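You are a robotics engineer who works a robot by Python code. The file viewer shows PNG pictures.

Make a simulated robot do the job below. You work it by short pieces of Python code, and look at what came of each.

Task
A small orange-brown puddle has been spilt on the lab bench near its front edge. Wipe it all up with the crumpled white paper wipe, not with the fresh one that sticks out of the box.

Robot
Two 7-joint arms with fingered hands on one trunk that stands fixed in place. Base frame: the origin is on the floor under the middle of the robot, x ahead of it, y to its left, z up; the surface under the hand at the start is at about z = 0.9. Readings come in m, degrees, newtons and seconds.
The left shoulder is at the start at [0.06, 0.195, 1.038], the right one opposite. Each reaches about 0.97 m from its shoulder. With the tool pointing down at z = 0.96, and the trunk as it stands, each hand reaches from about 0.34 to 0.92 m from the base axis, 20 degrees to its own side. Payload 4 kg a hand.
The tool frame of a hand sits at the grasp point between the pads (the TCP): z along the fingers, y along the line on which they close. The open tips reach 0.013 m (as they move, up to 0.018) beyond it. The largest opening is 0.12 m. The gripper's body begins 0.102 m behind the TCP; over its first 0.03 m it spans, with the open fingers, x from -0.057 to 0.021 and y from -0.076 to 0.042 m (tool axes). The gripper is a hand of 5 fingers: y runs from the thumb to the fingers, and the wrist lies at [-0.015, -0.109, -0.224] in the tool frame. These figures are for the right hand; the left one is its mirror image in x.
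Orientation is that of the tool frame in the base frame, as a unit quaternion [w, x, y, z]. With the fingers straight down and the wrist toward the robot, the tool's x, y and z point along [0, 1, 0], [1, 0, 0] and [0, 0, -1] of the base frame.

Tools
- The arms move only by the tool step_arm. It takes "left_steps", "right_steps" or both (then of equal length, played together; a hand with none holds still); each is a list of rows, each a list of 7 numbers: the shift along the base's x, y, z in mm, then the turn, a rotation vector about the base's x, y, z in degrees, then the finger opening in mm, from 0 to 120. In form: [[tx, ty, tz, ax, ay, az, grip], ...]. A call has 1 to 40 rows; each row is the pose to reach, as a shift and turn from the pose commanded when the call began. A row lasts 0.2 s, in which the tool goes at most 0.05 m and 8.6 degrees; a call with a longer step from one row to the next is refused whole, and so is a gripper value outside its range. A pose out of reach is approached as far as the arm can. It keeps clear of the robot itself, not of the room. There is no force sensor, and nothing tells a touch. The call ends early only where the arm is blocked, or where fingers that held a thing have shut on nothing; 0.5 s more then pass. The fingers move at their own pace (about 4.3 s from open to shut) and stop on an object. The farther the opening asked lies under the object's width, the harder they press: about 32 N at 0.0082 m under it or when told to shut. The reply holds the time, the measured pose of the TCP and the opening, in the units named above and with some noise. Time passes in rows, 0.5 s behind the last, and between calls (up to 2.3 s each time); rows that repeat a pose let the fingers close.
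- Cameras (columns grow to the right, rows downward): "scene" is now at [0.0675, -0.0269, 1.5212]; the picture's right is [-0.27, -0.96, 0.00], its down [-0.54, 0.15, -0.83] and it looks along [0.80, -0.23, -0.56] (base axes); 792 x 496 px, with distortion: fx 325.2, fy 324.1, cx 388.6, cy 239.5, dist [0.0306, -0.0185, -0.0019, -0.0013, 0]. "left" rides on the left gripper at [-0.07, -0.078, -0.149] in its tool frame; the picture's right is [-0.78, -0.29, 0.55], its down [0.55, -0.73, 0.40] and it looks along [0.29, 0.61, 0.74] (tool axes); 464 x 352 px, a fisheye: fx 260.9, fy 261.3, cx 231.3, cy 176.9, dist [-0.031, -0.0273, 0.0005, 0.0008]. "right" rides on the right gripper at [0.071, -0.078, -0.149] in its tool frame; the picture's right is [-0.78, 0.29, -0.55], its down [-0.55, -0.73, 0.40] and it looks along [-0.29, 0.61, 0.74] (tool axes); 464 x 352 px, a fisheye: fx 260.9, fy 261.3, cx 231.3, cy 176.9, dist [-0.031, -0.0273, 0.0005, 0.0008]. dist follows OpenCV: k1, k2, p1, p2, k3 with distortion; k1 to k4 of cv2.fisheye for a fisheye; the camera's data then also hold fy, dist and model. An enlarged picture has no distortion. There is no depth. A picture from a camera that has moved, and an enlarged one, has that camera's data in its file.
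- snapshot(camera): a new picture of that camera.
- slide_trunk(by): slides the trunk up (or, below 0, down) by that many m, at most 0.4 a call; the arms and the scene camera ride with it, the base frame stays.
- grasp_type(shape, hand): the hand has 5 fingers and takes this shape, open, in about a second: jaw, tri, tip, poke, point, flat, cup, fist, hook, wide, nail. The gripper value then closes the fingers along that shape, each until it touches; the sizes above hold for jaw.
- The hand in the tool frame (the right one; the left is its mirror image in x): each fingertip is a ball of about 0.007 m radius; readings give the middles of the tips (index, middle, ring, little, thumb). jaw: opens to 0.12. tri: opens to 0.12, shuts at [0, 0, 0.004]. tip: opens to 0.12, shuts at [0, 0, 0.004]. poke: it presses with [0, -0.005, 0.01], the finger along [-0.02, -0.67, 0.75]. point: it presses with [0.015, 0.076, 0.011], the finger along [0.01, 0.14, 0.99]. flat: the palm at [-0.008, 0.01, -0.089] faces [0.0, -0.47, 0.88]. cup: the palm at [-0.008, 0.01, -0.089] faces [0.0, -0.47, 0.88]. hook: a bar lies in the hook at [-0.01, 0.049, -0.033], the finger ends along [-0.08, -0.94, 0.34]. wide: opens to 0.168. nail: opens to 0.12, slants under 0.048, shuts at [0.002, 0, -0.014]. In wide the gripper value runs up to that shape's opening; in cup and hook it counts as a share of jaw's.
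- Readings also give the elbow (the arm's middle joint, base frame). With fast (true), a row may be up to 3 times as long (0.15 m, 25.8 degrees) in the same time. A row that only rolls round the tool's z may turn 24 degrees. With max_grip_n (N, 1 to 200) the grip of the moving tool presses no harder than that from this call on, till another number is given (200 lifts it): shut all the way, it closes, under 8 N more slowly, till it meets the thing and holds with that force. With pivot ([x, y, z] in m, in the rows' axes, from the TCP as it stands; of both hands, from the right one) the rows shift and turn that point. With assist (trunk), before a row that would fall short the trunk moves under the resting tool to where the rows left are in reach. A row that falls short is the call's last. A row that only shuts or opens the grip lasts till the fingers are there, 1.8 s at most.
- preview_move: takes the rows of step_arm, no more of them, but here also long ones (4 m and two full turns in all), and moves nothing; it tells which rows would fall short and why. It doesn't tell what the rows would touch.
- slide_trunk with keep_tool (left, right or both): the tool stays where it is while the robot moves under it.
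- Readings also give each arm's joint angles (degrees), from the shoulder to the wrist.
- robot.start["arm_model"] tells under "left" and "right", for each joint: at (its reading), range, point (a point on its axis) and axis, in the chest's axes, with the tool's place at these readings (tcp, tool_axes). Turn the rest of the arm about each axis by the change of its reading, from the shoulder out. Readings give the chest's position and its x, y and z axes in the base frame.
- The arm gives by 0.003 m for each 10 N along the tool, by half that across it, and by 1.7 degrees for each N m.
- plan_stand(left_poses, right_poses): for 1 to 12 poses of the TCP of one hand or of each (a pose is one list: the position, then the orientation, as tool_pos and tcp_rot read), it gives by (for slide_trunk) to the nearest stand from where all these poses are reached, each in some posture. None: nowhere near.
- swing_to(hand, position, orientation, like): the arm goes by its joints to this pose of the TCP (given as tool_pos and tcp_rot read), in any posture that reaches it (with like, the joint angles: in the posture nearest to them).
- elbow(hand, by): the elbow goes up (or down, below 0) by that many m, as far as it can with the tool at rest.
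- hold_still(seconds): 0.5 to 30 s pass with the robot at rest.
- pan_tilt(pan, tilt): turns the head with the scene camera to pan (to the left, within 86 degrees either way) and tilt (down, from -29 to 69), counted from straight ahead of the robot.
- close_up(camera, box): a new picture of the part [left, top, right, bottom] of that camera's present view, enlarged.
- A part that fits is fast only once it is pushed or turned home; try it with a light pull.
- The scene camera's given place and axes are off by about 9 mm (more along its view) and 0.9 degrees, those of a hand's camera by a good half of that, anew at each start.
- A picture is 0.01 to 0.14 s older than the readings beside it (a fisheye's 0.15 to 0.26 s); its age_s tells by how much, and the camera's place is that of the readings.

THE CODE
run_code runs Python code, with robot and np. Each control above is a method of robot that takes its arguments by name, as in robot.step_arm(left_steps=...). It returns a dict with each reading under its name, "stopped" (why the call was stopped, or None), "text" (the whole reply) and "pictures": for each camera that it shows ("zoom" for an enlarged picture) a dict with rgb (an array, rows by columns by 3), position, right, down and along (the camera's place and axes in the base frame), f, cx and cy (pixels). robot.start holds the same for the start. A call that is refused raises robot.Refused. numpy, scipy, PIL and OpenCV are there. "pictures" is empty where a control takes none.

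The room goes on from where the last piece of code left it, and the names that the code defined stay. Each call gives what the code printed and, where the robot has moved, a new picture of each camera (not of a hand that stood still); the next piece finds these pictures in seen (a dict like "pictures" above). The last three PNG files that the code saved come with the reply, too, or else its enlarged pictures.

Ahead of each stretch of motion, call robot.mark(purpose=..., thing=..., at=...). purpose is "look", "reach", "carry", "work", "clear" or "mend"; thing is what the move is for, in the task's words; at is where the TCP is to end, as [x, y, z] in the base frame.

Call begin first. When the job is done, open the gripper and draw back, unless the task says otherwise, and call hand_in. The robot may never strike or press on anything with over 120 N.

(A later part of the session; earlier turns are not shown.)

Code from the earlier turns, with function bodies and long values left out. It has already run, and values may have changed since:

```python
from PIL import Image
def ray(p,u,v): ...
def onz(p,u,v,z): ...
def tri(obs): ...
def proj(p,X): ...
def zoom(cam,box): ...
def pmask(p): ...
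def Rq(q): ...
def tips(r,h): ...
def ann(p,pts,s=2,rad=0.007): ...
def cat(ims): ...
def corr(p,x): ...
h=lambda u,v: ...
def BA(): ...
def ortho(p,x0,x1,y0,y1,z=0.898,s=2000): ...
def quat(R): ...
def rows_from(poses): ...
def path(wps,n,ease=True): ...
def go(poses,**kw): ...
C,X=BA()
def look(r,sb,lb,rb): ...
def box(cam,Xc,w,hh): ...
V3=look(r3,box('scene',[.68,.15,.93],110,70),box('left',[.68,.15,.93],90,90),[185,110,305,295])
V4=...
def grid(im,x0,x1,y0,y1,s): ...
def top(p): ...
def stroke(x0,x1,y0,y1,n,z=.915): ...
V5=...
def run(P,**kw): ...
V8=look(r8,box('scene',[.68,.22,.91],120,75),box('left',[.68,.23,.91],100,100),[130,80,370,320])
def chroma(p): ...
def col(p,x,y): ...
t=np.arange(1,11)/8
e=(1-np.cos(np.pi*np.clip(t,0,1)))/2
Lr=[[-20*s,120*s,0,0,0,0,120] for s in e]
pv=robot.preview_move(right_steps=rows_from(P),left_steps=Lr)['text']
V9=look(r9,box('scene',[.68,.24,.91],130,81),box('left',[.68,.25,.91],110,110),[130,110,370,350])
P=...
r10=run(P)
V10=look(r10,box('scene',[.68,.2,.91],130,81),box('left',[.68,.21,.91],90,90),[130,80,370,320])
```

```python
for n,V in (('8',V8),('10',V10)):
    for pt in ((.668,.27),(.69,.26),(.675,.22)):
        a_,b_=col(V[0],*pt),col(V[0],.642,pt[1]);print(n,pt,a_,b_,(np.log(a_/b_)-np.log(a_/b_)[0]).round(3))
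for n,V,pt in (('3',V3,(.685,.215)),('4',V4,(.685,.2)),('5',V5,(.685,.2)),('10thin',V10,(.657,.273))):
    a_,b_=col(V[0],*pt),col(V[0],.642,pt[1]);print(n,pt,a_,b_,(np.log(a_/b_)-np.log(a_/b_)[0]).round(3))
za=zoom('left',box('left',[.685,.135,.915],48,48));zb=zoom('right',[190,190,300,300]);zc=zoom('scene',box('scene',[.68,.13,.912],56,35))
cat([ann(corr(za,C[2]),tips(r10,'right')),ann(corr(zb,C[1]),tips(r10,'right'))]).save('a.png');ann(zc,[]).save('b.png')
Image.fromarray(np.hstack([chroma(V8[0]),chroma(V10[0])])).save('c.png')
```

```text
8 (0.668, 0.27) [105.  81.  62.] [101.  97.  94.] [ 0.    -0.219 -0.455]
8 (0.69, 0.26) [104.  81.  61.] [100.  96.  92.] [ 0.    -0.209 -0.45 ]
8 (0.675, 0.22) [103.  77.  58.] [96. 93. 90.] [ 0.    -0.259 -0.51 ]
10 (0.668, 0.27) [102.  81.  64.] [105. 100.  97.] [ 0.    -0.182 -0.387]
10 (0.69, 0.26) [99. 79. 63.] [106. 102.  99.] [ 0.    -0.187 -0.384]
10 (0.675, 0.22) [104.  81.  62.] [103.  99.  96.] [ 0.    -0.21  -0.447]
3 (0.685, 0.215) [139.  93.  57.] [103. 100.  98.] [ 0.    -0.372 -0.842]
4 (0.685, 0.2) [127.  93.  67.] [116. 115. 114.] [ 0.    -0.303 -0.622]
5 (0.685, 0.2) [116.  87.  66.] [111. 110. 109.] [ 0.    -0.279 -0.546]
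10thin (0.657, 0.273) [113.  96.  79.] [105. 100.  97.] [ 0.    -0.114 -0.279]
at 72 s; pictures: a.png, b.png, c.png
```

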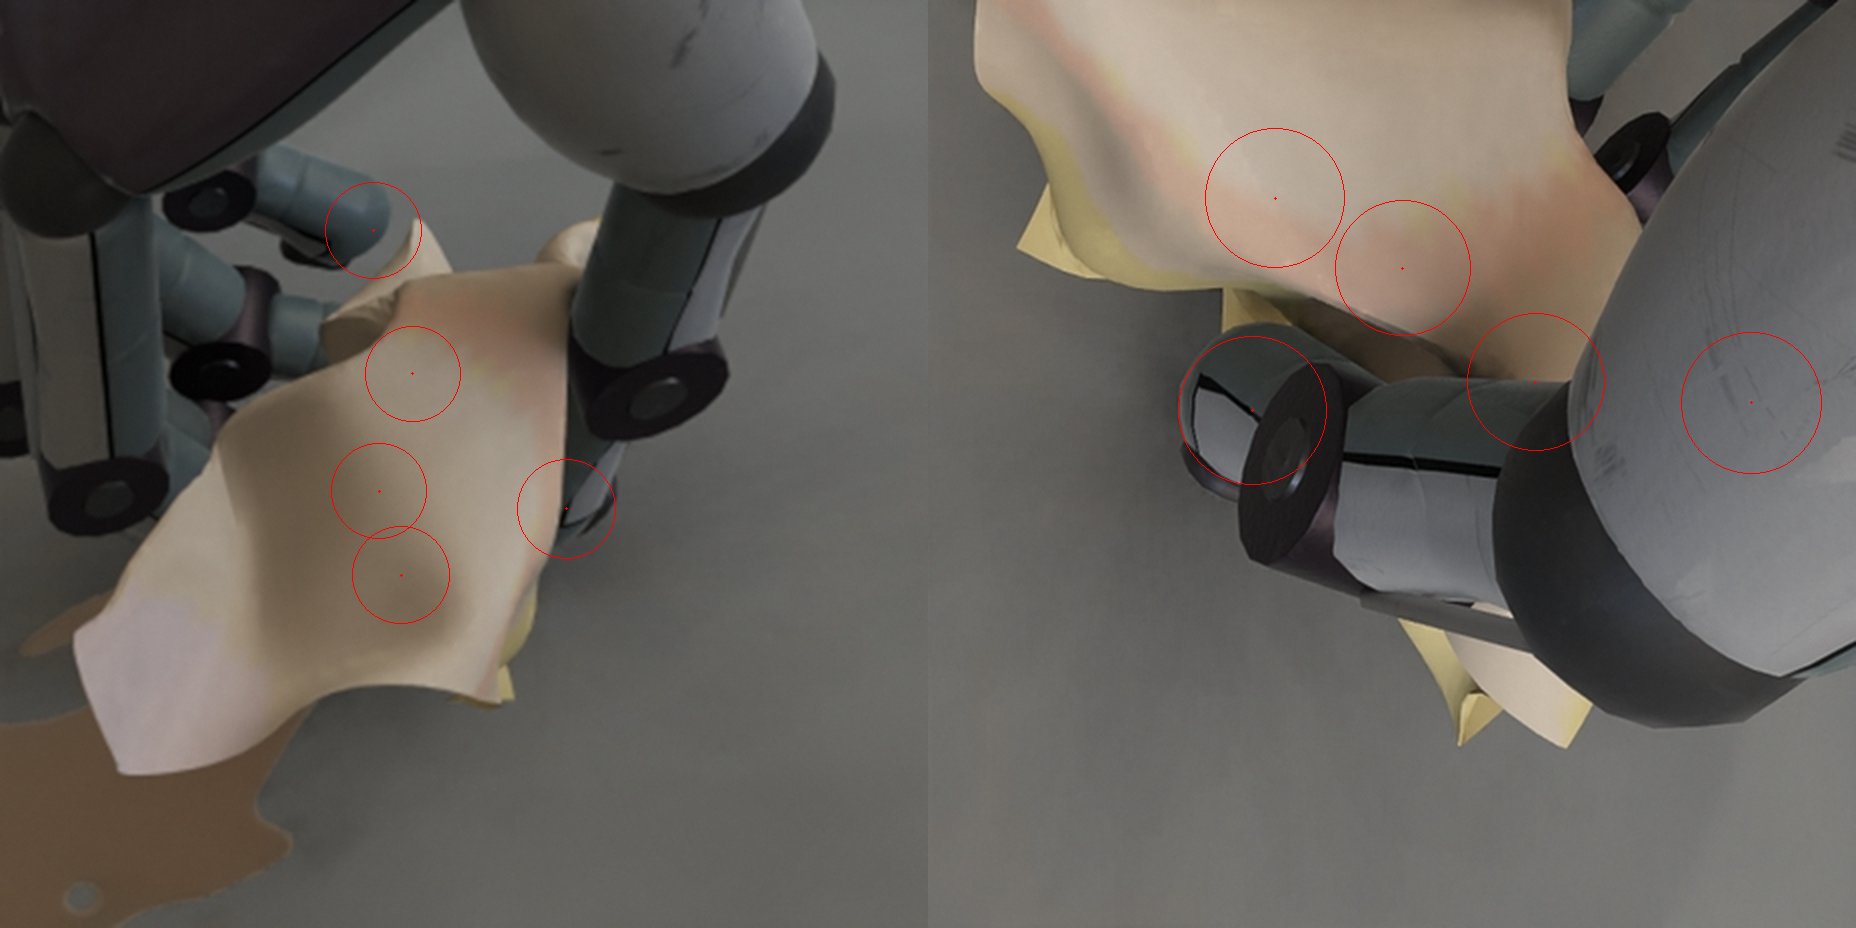

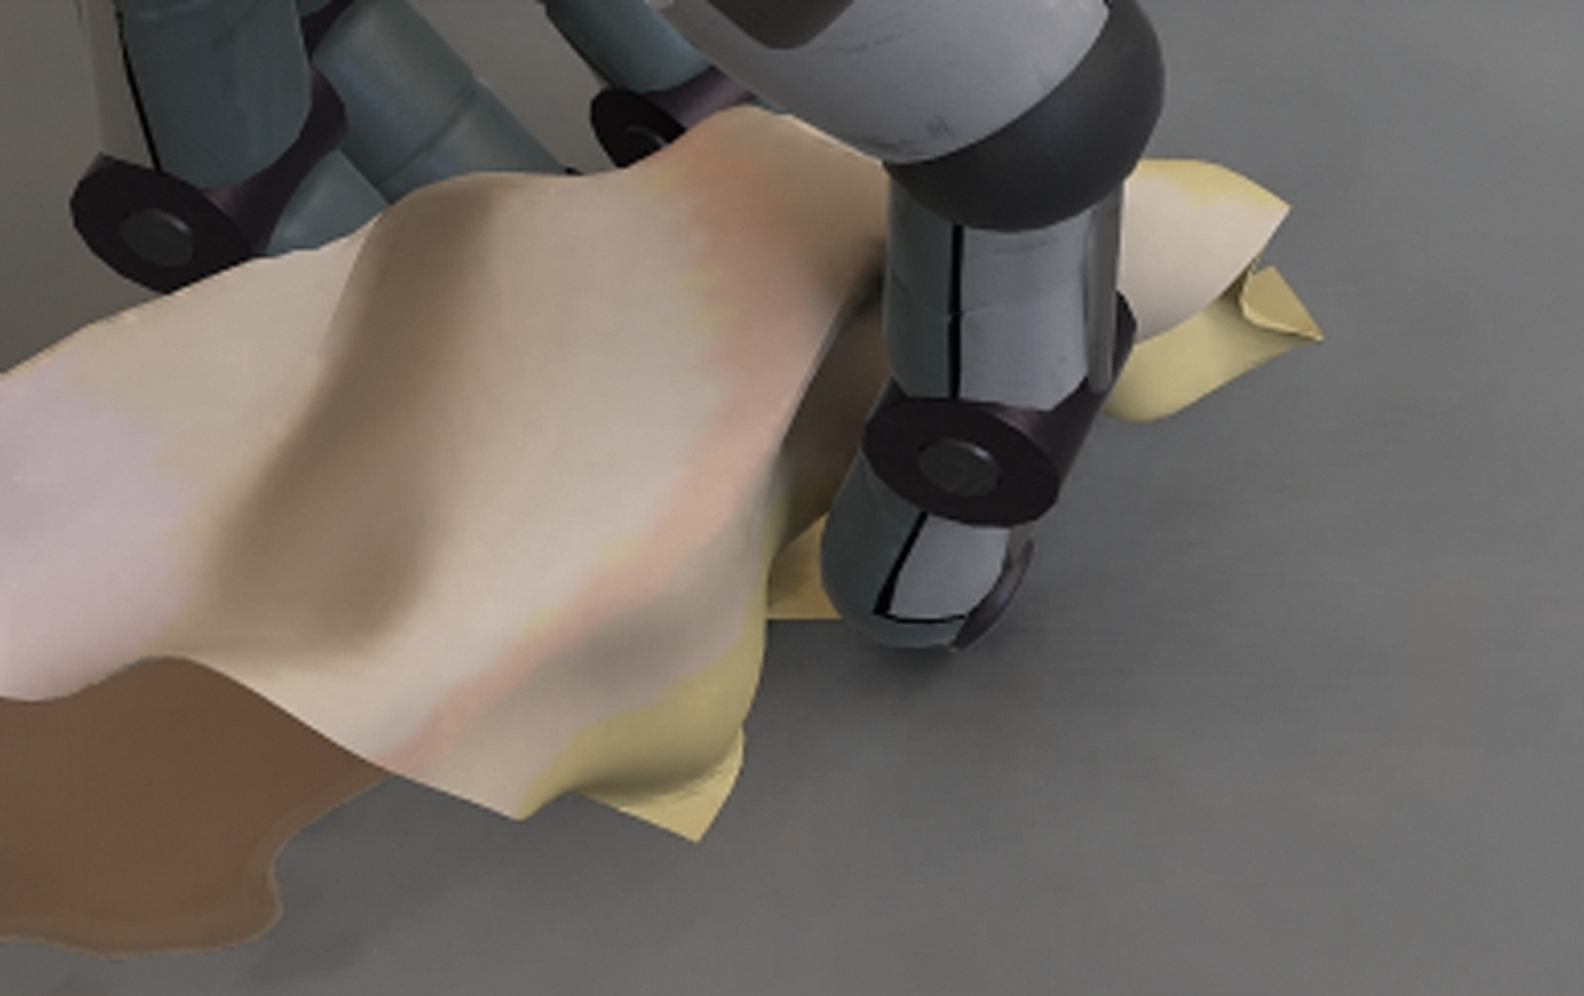

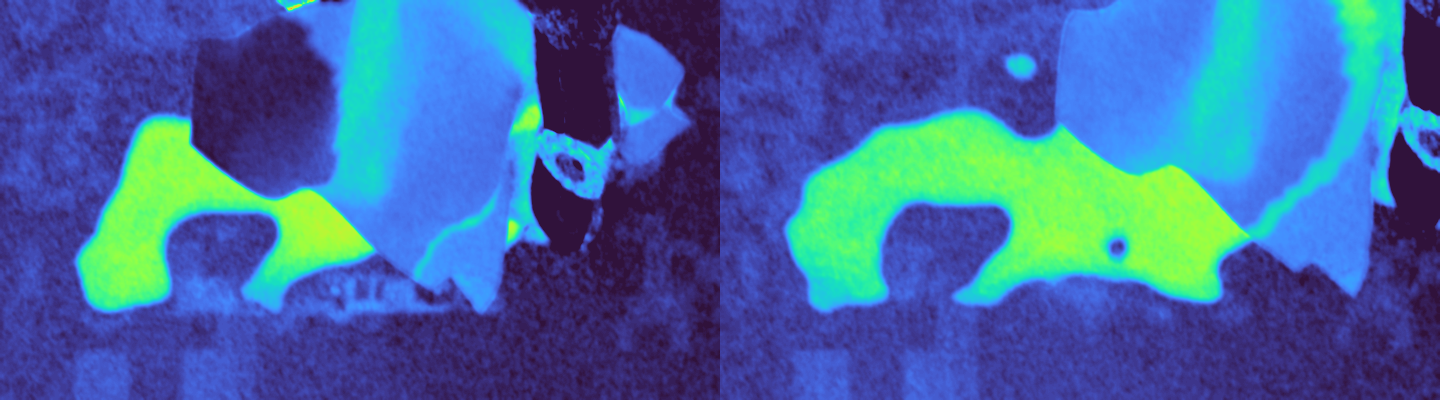

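```python
robot.mark(purpose='work',thing='orange-brown puddle',at=[.672,.305,.911])
P=[[.678-.004*s,.13+.145*s,.911,60,13] for s in np.arange(1,34)/33]
P+=[[.674,.277,.923,60,13],[.673,.286,.936,60,13],[.672,.298,.936,60,13],[.672,.305,.923,60,13],[.672,.305,.911,60,13]]
r11=run(P)
V11=look(r11,box('scene',[.68,.24,.91],130,81),box('left',[.68,.25,.91],110,110),[130,110,370,350])
cat([top(V11[0]),top(V11[1])]).save('b.png')
def ch(V,pts,k=0):
    for pt in pts:
        a_,b_=col(V[k],*pt),col(V[k],.642,pt[1]);print(pt,a_,b_,(np.log(a_/b_)-np.log(a_/b_)[0]).round(3))
pts=((.668,.27),(.69,.245),(.68,.215),(.675,.18))
ch(V9,pts);ch(V11,pts)
```

```text
{'stopped': None, 't': 79.9, 'right_tool_pos': [0.6698, 0.3048, 0.9138], 'right_tcp_rot': [0.001, 0.258, 0.966, 0.0], 'right_grip_width': 0.0077, 'right_shape': 'jaw', 'right_fingertips': [[0.0056, 0.0105, 0.0038], [-0.0112, 0.0122, 0.0046], [-0.027, 0.0062, -0.0004], [-0.0423, 0.0085, -0.0152], [0.0003, -0.0107, 0.0045]], 'right_joint angles': [-31.5, 73.8, 25.4, 44.7, -34.8, 44.8, -8.0], 'right_elbow': [0.3481, -0.0318, 1.1663], "right joints allow a turn about the tool's z of": [70.0, -10.0], 'chest position': [0.0016, 0.0007, 1.0365]}
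(0.668, 0.27) [122.  94.  72.] [127. 121. 119.] [ 0.    -0.212 -0.462]
(0.69, 0.245) [130. 101.  78.] [132. 126. 124.] [ 0.    -0.206 -0.448]
(0.68, 0.215) [132. 102.  77.] [132. 129. 127.] [ 0.    -0.235 -0.5  ]
(0.675, 0.18) [135. 104.  79.] [140. 139. 137.] [ 0.    -0.254 -0.514]
(0.668, 0.27) [123.  96.  75.] [129. 124. 121.] [ 0.    -0.208 -0.431]
(0.69, 0.245) [132. 104.  81.] [135. 130. 128.] [ 0.    -0.201 -0.435]
(0.68, 0.215) [131. 103.  81.] [136. 133. 131.] [ 0.    -0.218 -0.443]
(0.675, 0.18) [134. 106.  82.] [143. 141. 140.] [ 0.   -0.22 -0.47]
at 80 s; pictures: scene, right, a.png, b.png
```

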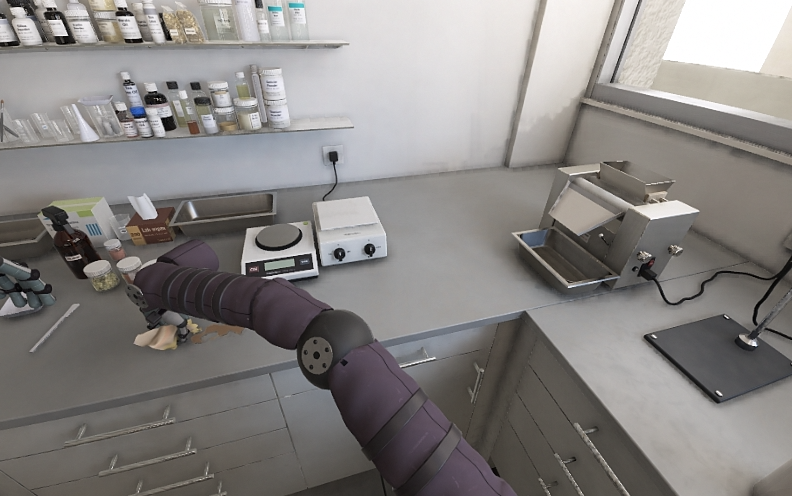

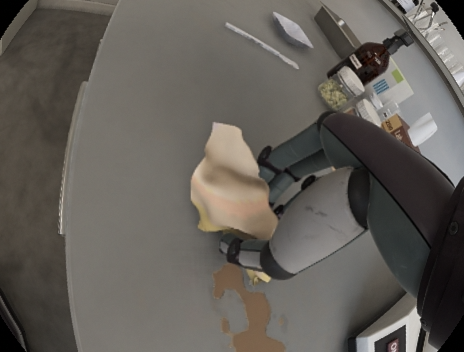

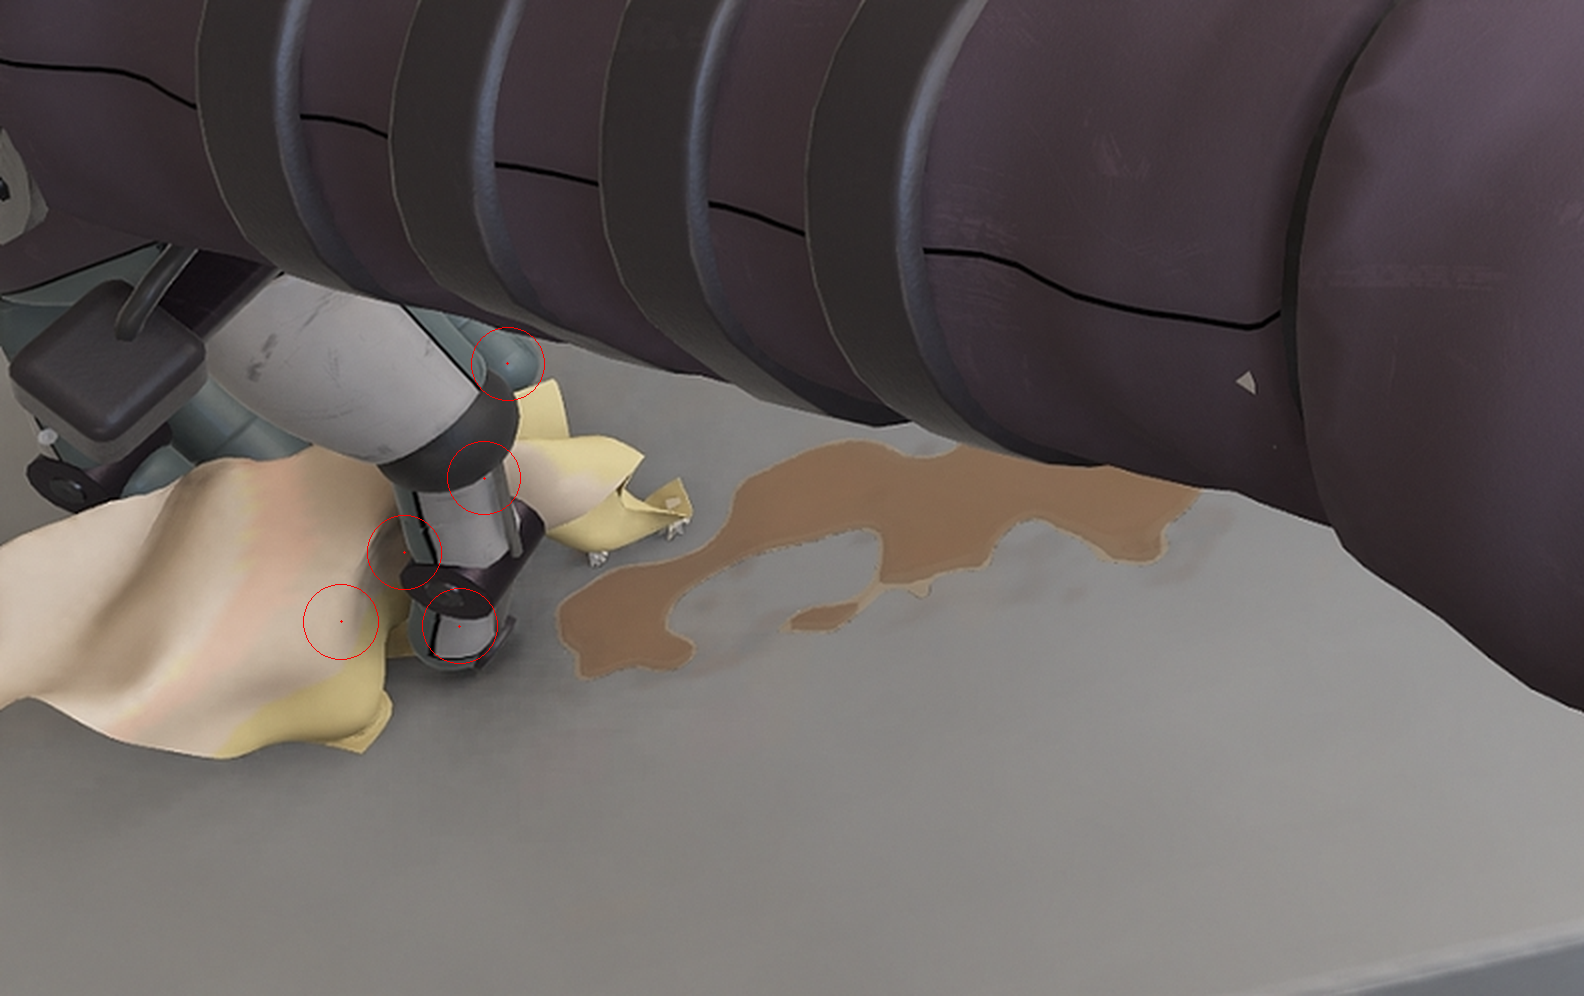

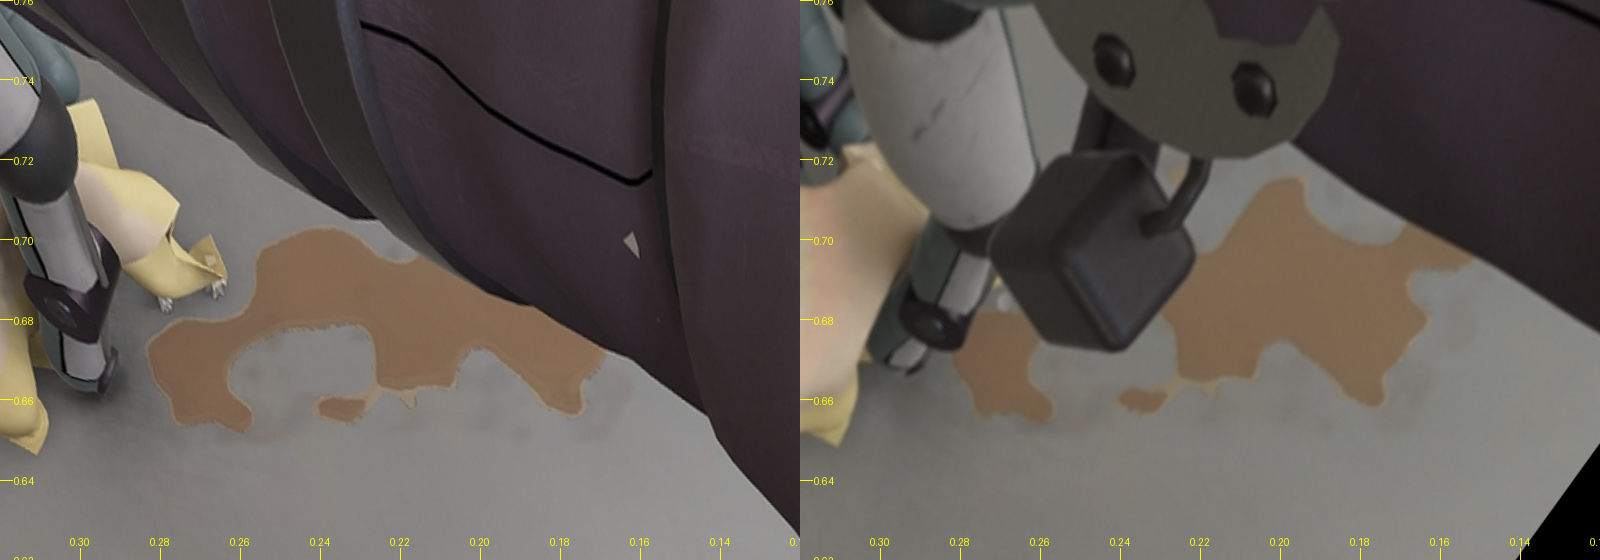

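```python
robot.mark(purpose='work',thing='orange-brown puddle',at=[.672,.305,.911])
z=.911
P=stroke(.672,.668,.305,.16,20,z)+stroke(.668,.682,.16,.29,20,z)+stroke(.682,.69,.29,.16,20,z)+stroke(.69,.672,.16,.305,20,z)
r12=run(P)
V12=look(r12,box('scene',[.68,.24,.91],130,81),box('left',[.68,.25,.91],110,110),[130,110,370,350])
cat([top(V12[0]),top(V12[1])]).save('b.png');ch(V12,pts)
```

```text
{'stopped': None, 't': 88.3, 'right_tool_pos': [0.679, 0.2889, 0.9133], 'right_tcp_rot': [0.001, 0.258, 0.966, -0.002], 'right_grip_width': 0.0078, 'right_shape': 'jaw', 'right_fingertips': [[0.0056, 0.0105, 0.0038], [-0.0112, 0.0122, 0.0046], [-0.027, 0.0062, -0.0004], [-0.0423, 0.0085, -0.0152], [-0.0009, -0.011, 0.0036]], 'right_joint angles': [-30.2, 73.4, 25.2, 44.2, -33.5, 45.5, -10.3], 'right_elbow': [0.3515, -0.0416, 1.1673], "right joints allow a turn about the tool's z of": [70.0, -10.0], 'chest position': [0.0015, 0.0007, 1.0364]}
{'stopped': None, 't': 96.7, 'right_tool_pos': [0.6691, 0.3027, 0.9146], 'right_tcp_rot': [0.001, 0.258, 0.966, -0.001], 'right_grip_width': 0.0076, 'right_shape': 'jaw', 'right_fingertips': [[0.0056, 0.0105, 0.0038], [-0.0112, 0.0122, 0.0046], [-0.027, 0.0062, -0.0004], [-0.0423, 0.0085, -0.0152], [0.0007, -0.0109, 0.0031]], 'right_joint angles': [-31.4, 73.5, 25.1, 45.0, -34.5, 44.8, -8.1], 'right_elbow': [0.3489, -0.0349, 1.1671], "right joints allow a turn about the tool's z of": [70.0, -10.0], 'chest position': [0.0015, 0.0017, 1.0376]}
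(0.668, 0.27) [118.  96.  79.] [128. 123. 120.] [ 0.    -0.166 -0.337]
(0.69, 0.245) [124. 100.  81.] [133. 128. 126.] [ 0.    -0.177 -0.372]
(0.68, 0.215) [128. 101.  79.] [134. 131. 130.] [ 0.    -0.214 -0.452]
(0.675, 0.18) [131. 103.  82.] [141. 139. 138.] [ 0.    -0.226 -0.447]
at 97 s; pictures: scene, a.png, b.png
```

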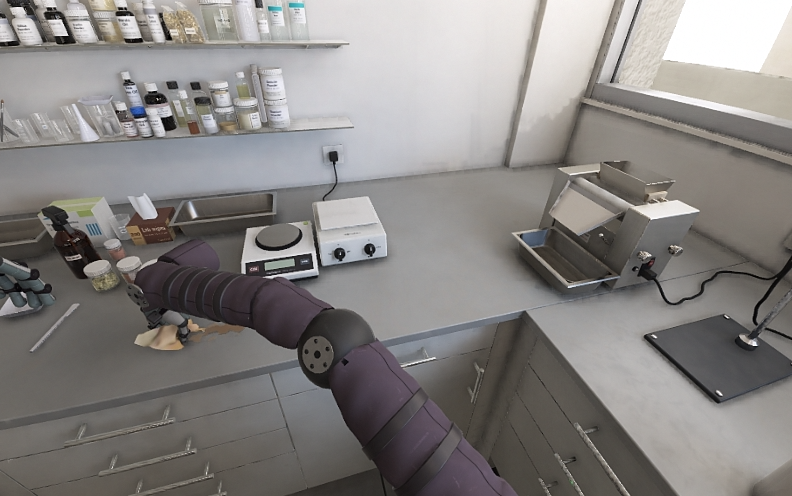

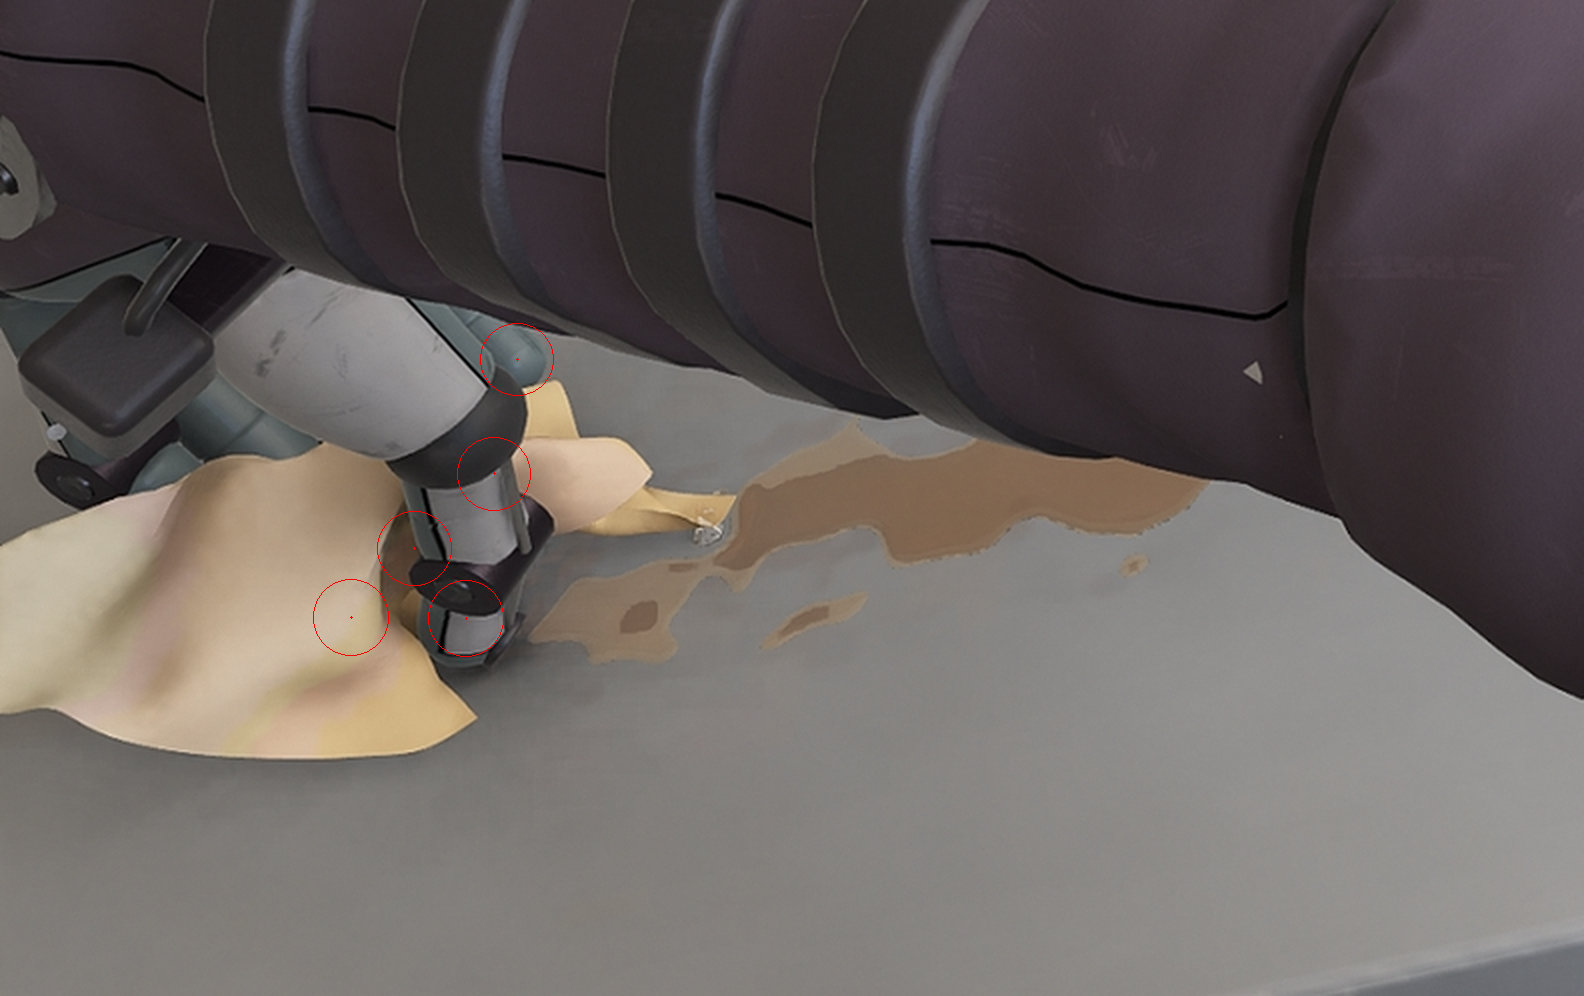

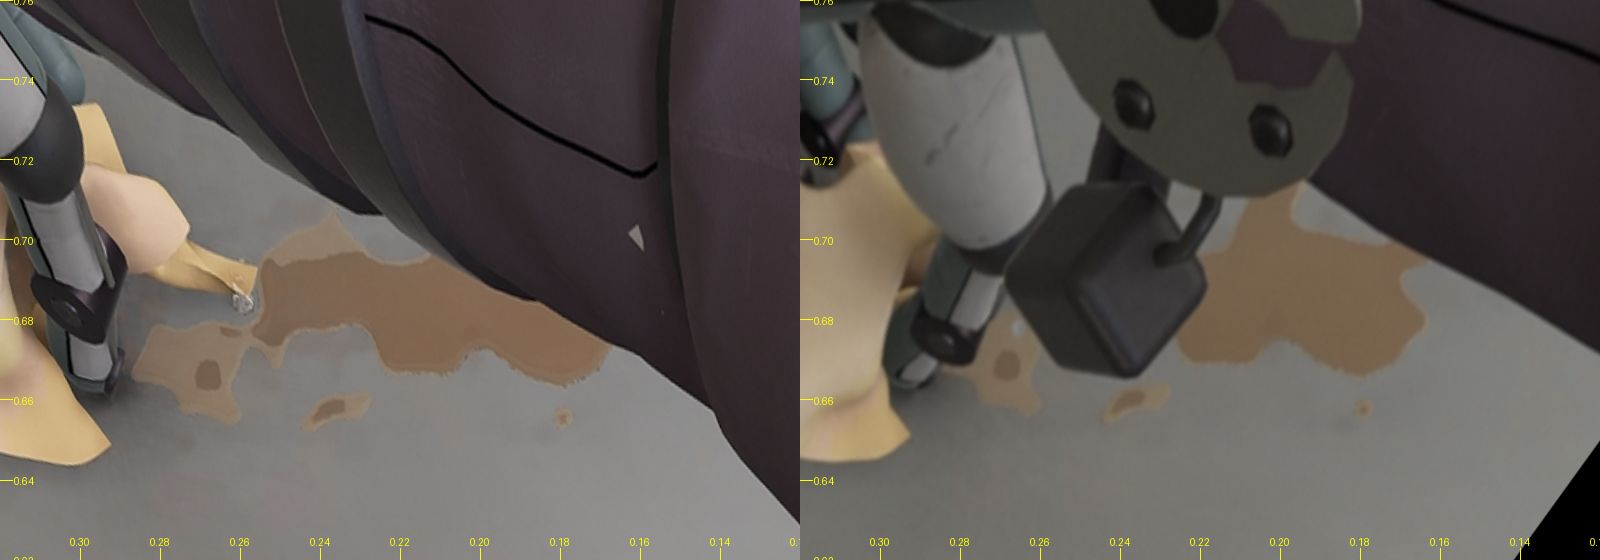

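```python
robot.mark(purpose='work',thing='orange-brown puddle',at=[.678,.305,.911])
P=stroke(.672,.685,.305,.16,14,z)+stroke(.685,.695,.16,.265,13,z)+stroke(.695,.703,.265,.155,13,z)
P+=stroke(.703,.698,.155,.265,13,z)+stroke(.698,.688,.265,.155,13,z)+stroke(.688,.678,.155,.305,14,z)
r13=run(P)
V13=look(r13,box('scene',[.68,.24,.91],130,81),box('left',[.68,.25,.91],110,110),[130,110,370,350])
cat([top(V13[0]),top(V13[1])]).save('b.png');ch(V13,pts)
```

```text
{'stopped': None, 't': 105.1, 'right_tool_pos': [0.7004, 0.1537, 0.9123], 'right_tcp_rot': [0.0, 0.258, 0.966, 0.0], 'right_grip_width': 0.0075, 'right_shape': 'jaw', 'right_fingertips': [[0.0056, 0.0105, 0.0038], [-0.0112, 0.0122, 0.0046], [-0.027, 0.0062, -0.0004], [-0.0423, 0.0085, -0.0152], [0.0014, -0.0077, 0.0041]], 'right_joint angles': [-15.4, 59.3, 26.4, 66.1, -30.7, 38.8, -17.0], 'right_elbow': [0.363, -0.1533, 1.212], "right joints allow a turn about the tool's z of": [110.0, -30.0], 'chest position': [0.0013, 0.0016, 1.0382]}
{'stopped': None, 't': 113.5, 'right_tool_pos': [0.6761, 0.3026, 0.9143], 'right_tcp_rot': [0.001, 0.259, 0.966, -0.003], 'right_grip_width': 0.0077, 'right_shape': 'jaw', 'right_fingertips': [[0.0056, 0.0105, 0.0038], [-0.0112, 0.0122, 0.0046], [-0.027, 0.0062, -0.0004], [-0.0423, 0.0085, -0.0152], [-0.0017, -0.0105, 0.004]], 'right_joint angles': [-31.6, 75.3, 25.7, 41.4, -34.3, 46.5, -9.5], 'right_elbow': [0.3494, -0.0293, 1.1617], "right joints allow a turn about the tool's z of": [70.0, -10.0], 'chest position': [0.0013, 0.0019, 1.0382]}
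(0.668, 0.27) [116.  93.  75.] [129. 124. 121.] [ 0.    -0.181 -0.372]
(0.69, 0.245) [128. 101.  81.] [134. 130. 128.] [ 0.    -0.207 -0.412]
(0.68, 0.215) [126. 101.  80.] [133. 131. 129.] [ 0.    -0.206 -0.424]
(0.675, 0.18) [131. 104.  83.] [141. 139. 139.] [ 0.    -0.217 -0.442]
at 114 s; pictures: scene, right, a.png, b.png
```

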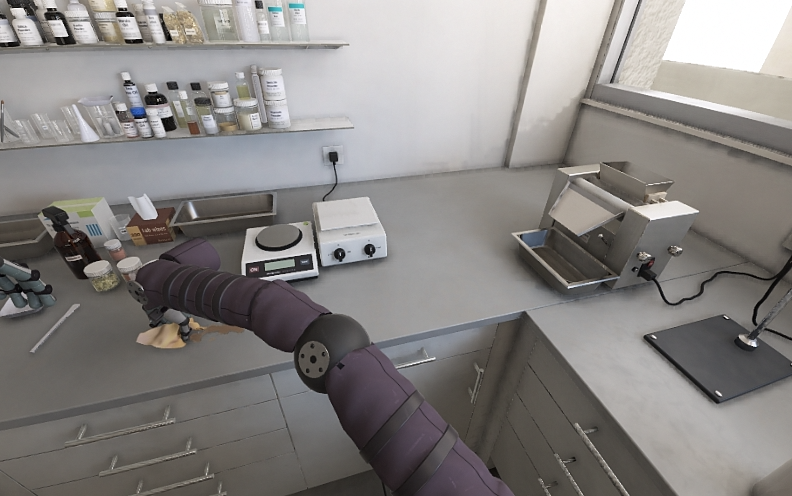

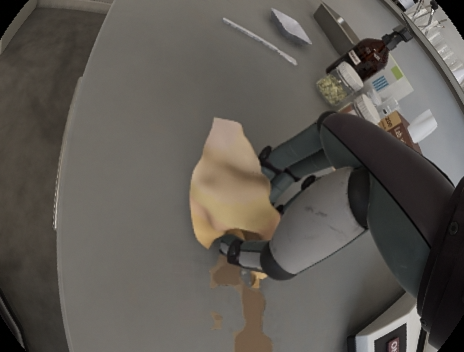

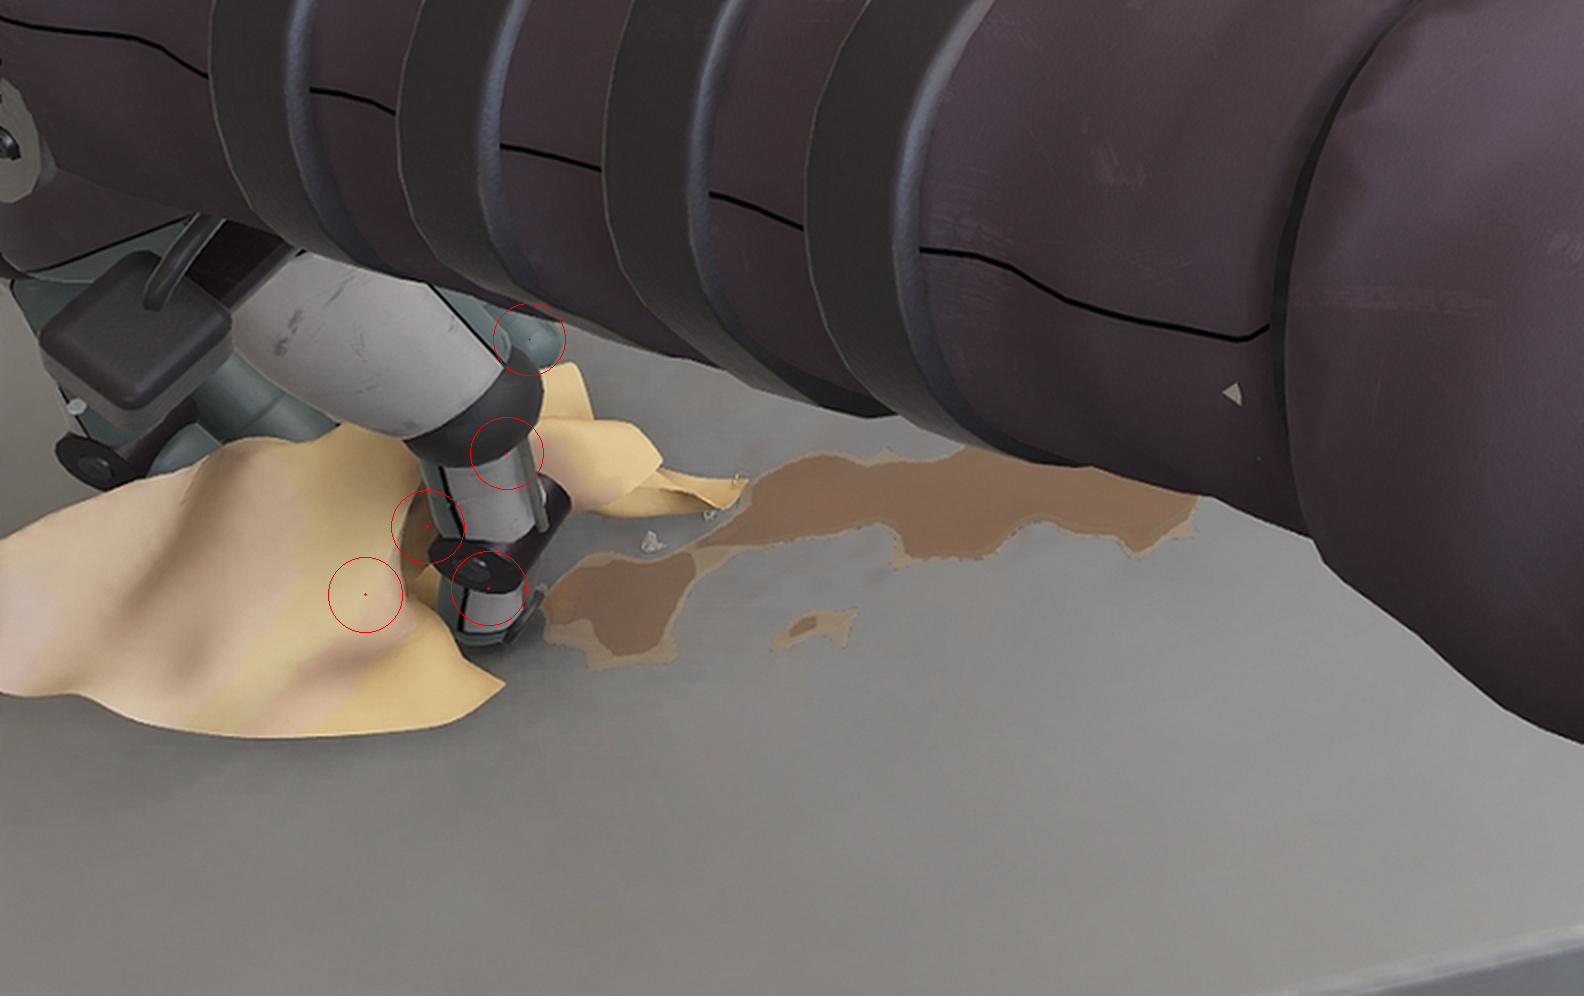

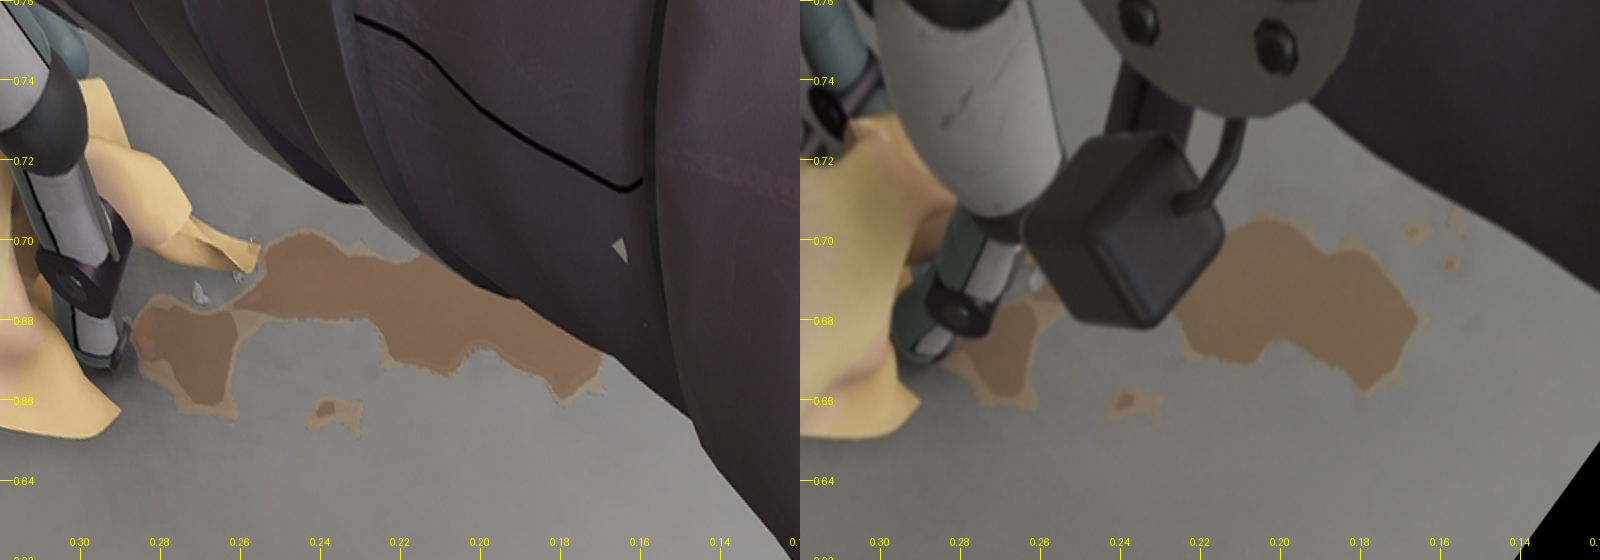

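```python
robot.mark(purpose='work',thing='orange-brown puddle',at=[.678,.30,.9105])
z=.9105
def wp(L,n,z=.9105): return list(path([[x,y,z,60,13] for x,y in L],n,False))
r=run(wp([(.672,.28),(.684,.25),(.678,.215),(.674,.185),(.684,.178),(.692,.20)],40))
r=run(wp([(.69,.235),(.684,.245),(.678,.22),(.678,.19),(.686,.183),(.69,.20)],40))
r14=run(wp([(.686,.22),(.688,.25),(.68,.275),(.676,.305)],40))
V14=look(r14,box('scene',[.68,.24,.91],130,81),box('left',[.68,.25,.91],110,110),[130,110,370,350])
cat([top(V14[0]),top(V14[1])]).save('b.png');ch(V14,pts)
```

```text
{'stopped': None, 't': 122.0, 'right_tool_pos': [0.6905, 0.1981, 0.9131], 'right_tcp_rot': [0.001, 0.259, 0.966, -0.003], 'right_grip_width': 0.0077, 'right_shape': 'jaw', 'right_fingertips': [[0.0056, 0.0105, 0.0038], [-0.0112, 0.0122, 0.0046], [-0.027, 0.0062, -0.0004], [-0.0423, 0.0085, -0.0152], [-0.0016, -0.012, 0.0041]], 'right_joint angles': [-20.3, 62.3, 25.1, 62.3, -31.8, 39.2, -13.3], 'right_elbow': [0.3617, -0.1202, 1.2117], "right joints allow a turn about the tool's z of": [100.0, -30.0], 'chest position': [0.0013, 0.0015, 1.0386]}
{'stopped': None, 't': 130.4, 'right_tool_pos': [0.6875, 0.1982, 0.9126], 'right_tcp_rot': [0.001, 0.259, 0.966, -0.003], 'right_grip_width': 0.008, 'right_shape': 'jaw', 'right_fingertips': [[0.0056, 0.0105, 0.0038], [-0.0112, 0.0122, 0.0046], [-0.027, 0.0062, -0.0004], [-0.0423, 0.0085, -0.0152], [0.0002, -0.0119, 0.0038]], 'right_joint angles': [-20.6, 61.8, 24.4, 63.1, -31.1, 38.9, -13.4], 'right_elbow': [0.3611, -0.1177, 1.2104], "right joints allow a turn about the tool's z of": [100.0, -30.0], 'chest position': [0.0013, 0.0015, 1.0386]}
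{'stopped': None, 't': 138.7, 'right_tool_pos': [0.6754, 0.302, 0.9118], 'right_tcp_rot': [0.001, 0.259, 0.966, -0.003], 'right_grip_width': 0.008, 'right_shape': 'jaw', 'right_fingertips': [[0.0056, 0.0105, 0.0038], [-0.0112, 0.0122, 0.0046], [-0.027, 0.0062, -0.0004], [-0.0423, 0.0085, -0.0152], [-0.0008, -0.0121, 0.0042]], 'right_joint angles': [-31.4, 75.0, 25.8, 42.0, -34.7, 46.3, -9.2], 'right_elbow': [0.3488, -0.0301, 1.1589], "right joints allow a turn about the tool's z of": [70.0, -10.0], 'chest position': [0.0013, 0.0018, 1.0386]}
(0.668, 0.27) [116.  93.  75.] [125. 120. 118.] [ 0.    -0.18  -0.378]
(0.69, 0.245) [145. 126. 107.] [134. 129. 127.] [ 0.    -0.102 -0.25 ]
(0.68, 0.215) [125. 100.  80.] [133. 130. 129.] [ 0.    -0.2   -0.416]
(0.675, 0.18) [128. 103.  83.] [141. 139. 138.] [ 0.    -0.203 -0.412]
at 139 s; pictures: scene, a.png, b.png
```

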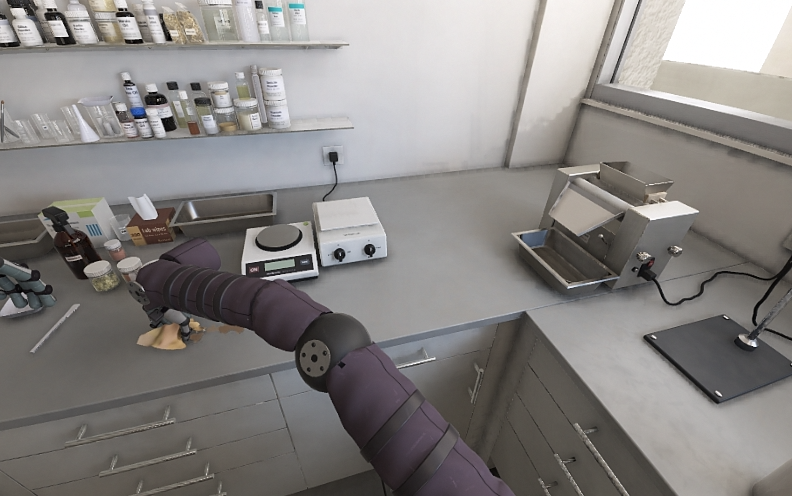

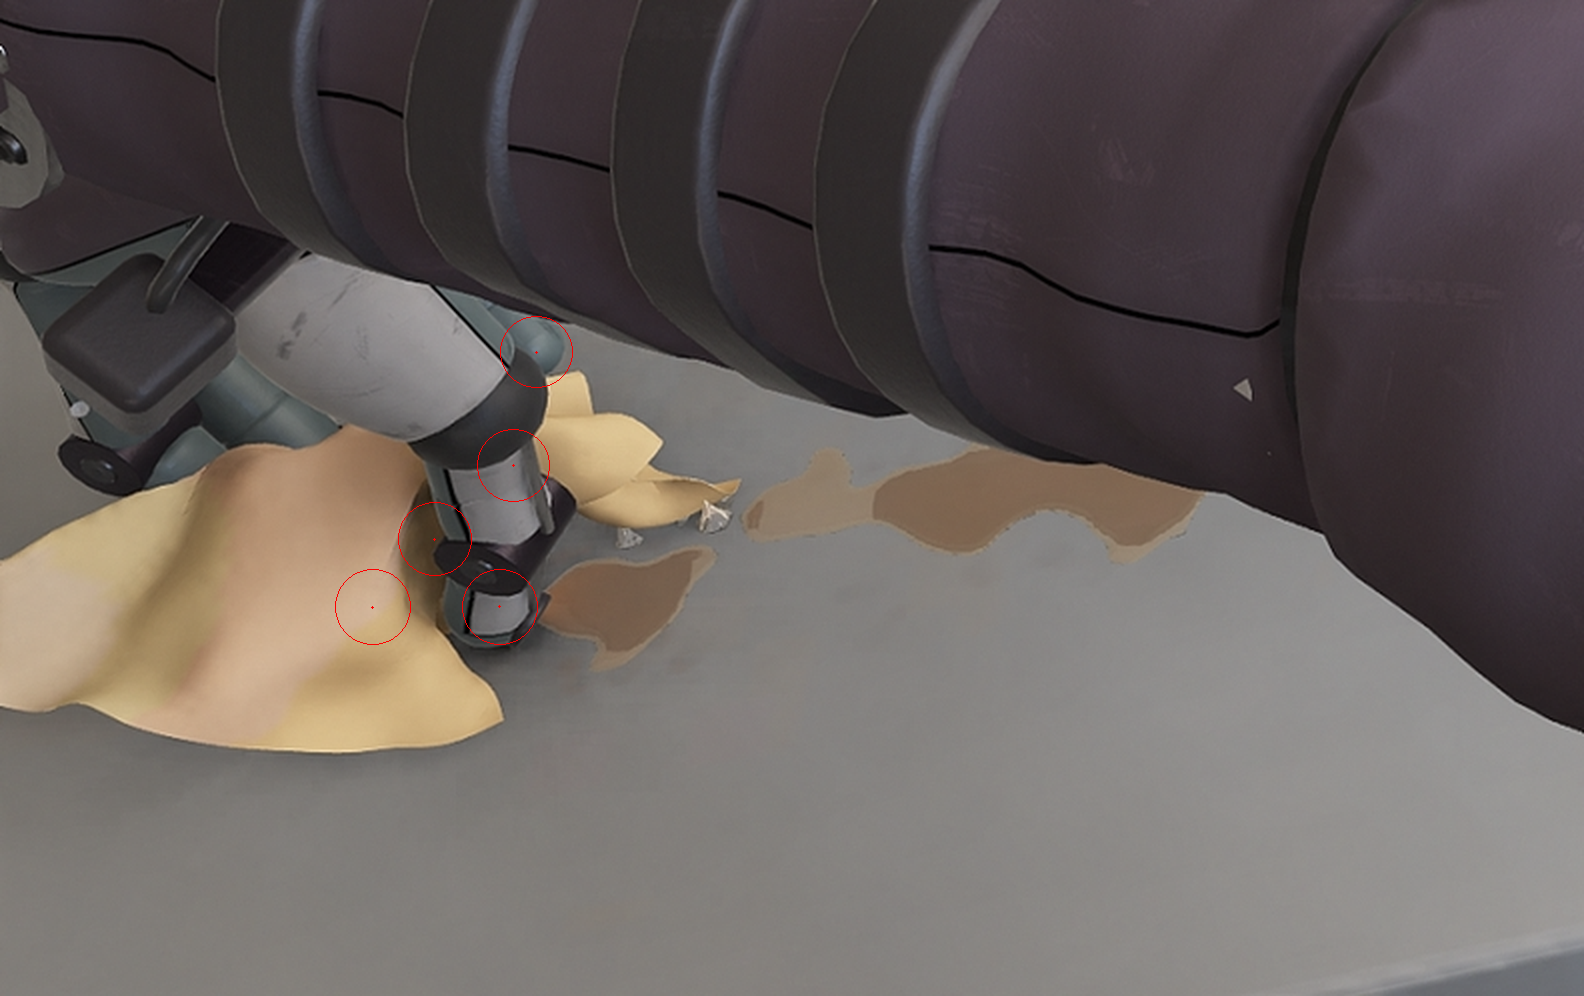

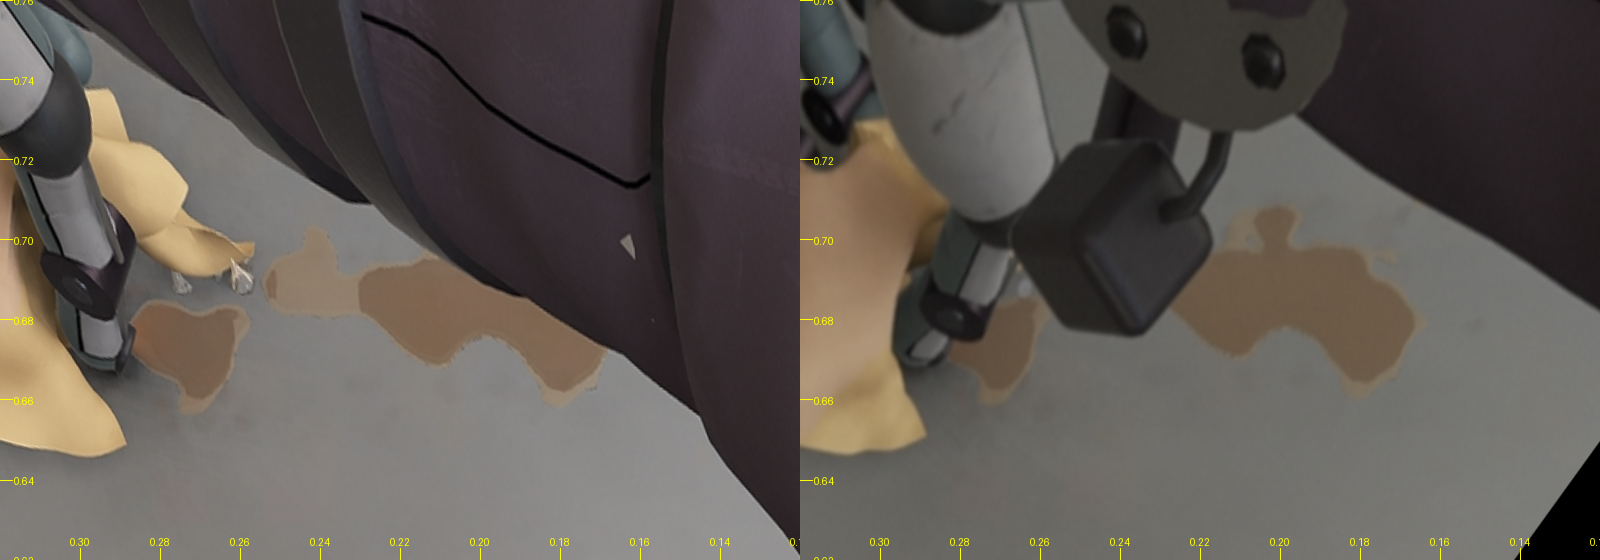

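```python
za=zoom('left',box('left',[.68,.305,.915],60,60));zb=zoom('right',[175,170,305,300]);zc=zoom('scene',box('scene',[.675,.305,.915],80,50))
cat([ann(corr(za,C[2]),tips(r14,'right')),ann(corr(zb,C[1]),tips(r14,'right'))]).save('a.png');ann(zc,[]).save('b.png')
```

```text
at 139 s; pictures: a.png, b.png
```

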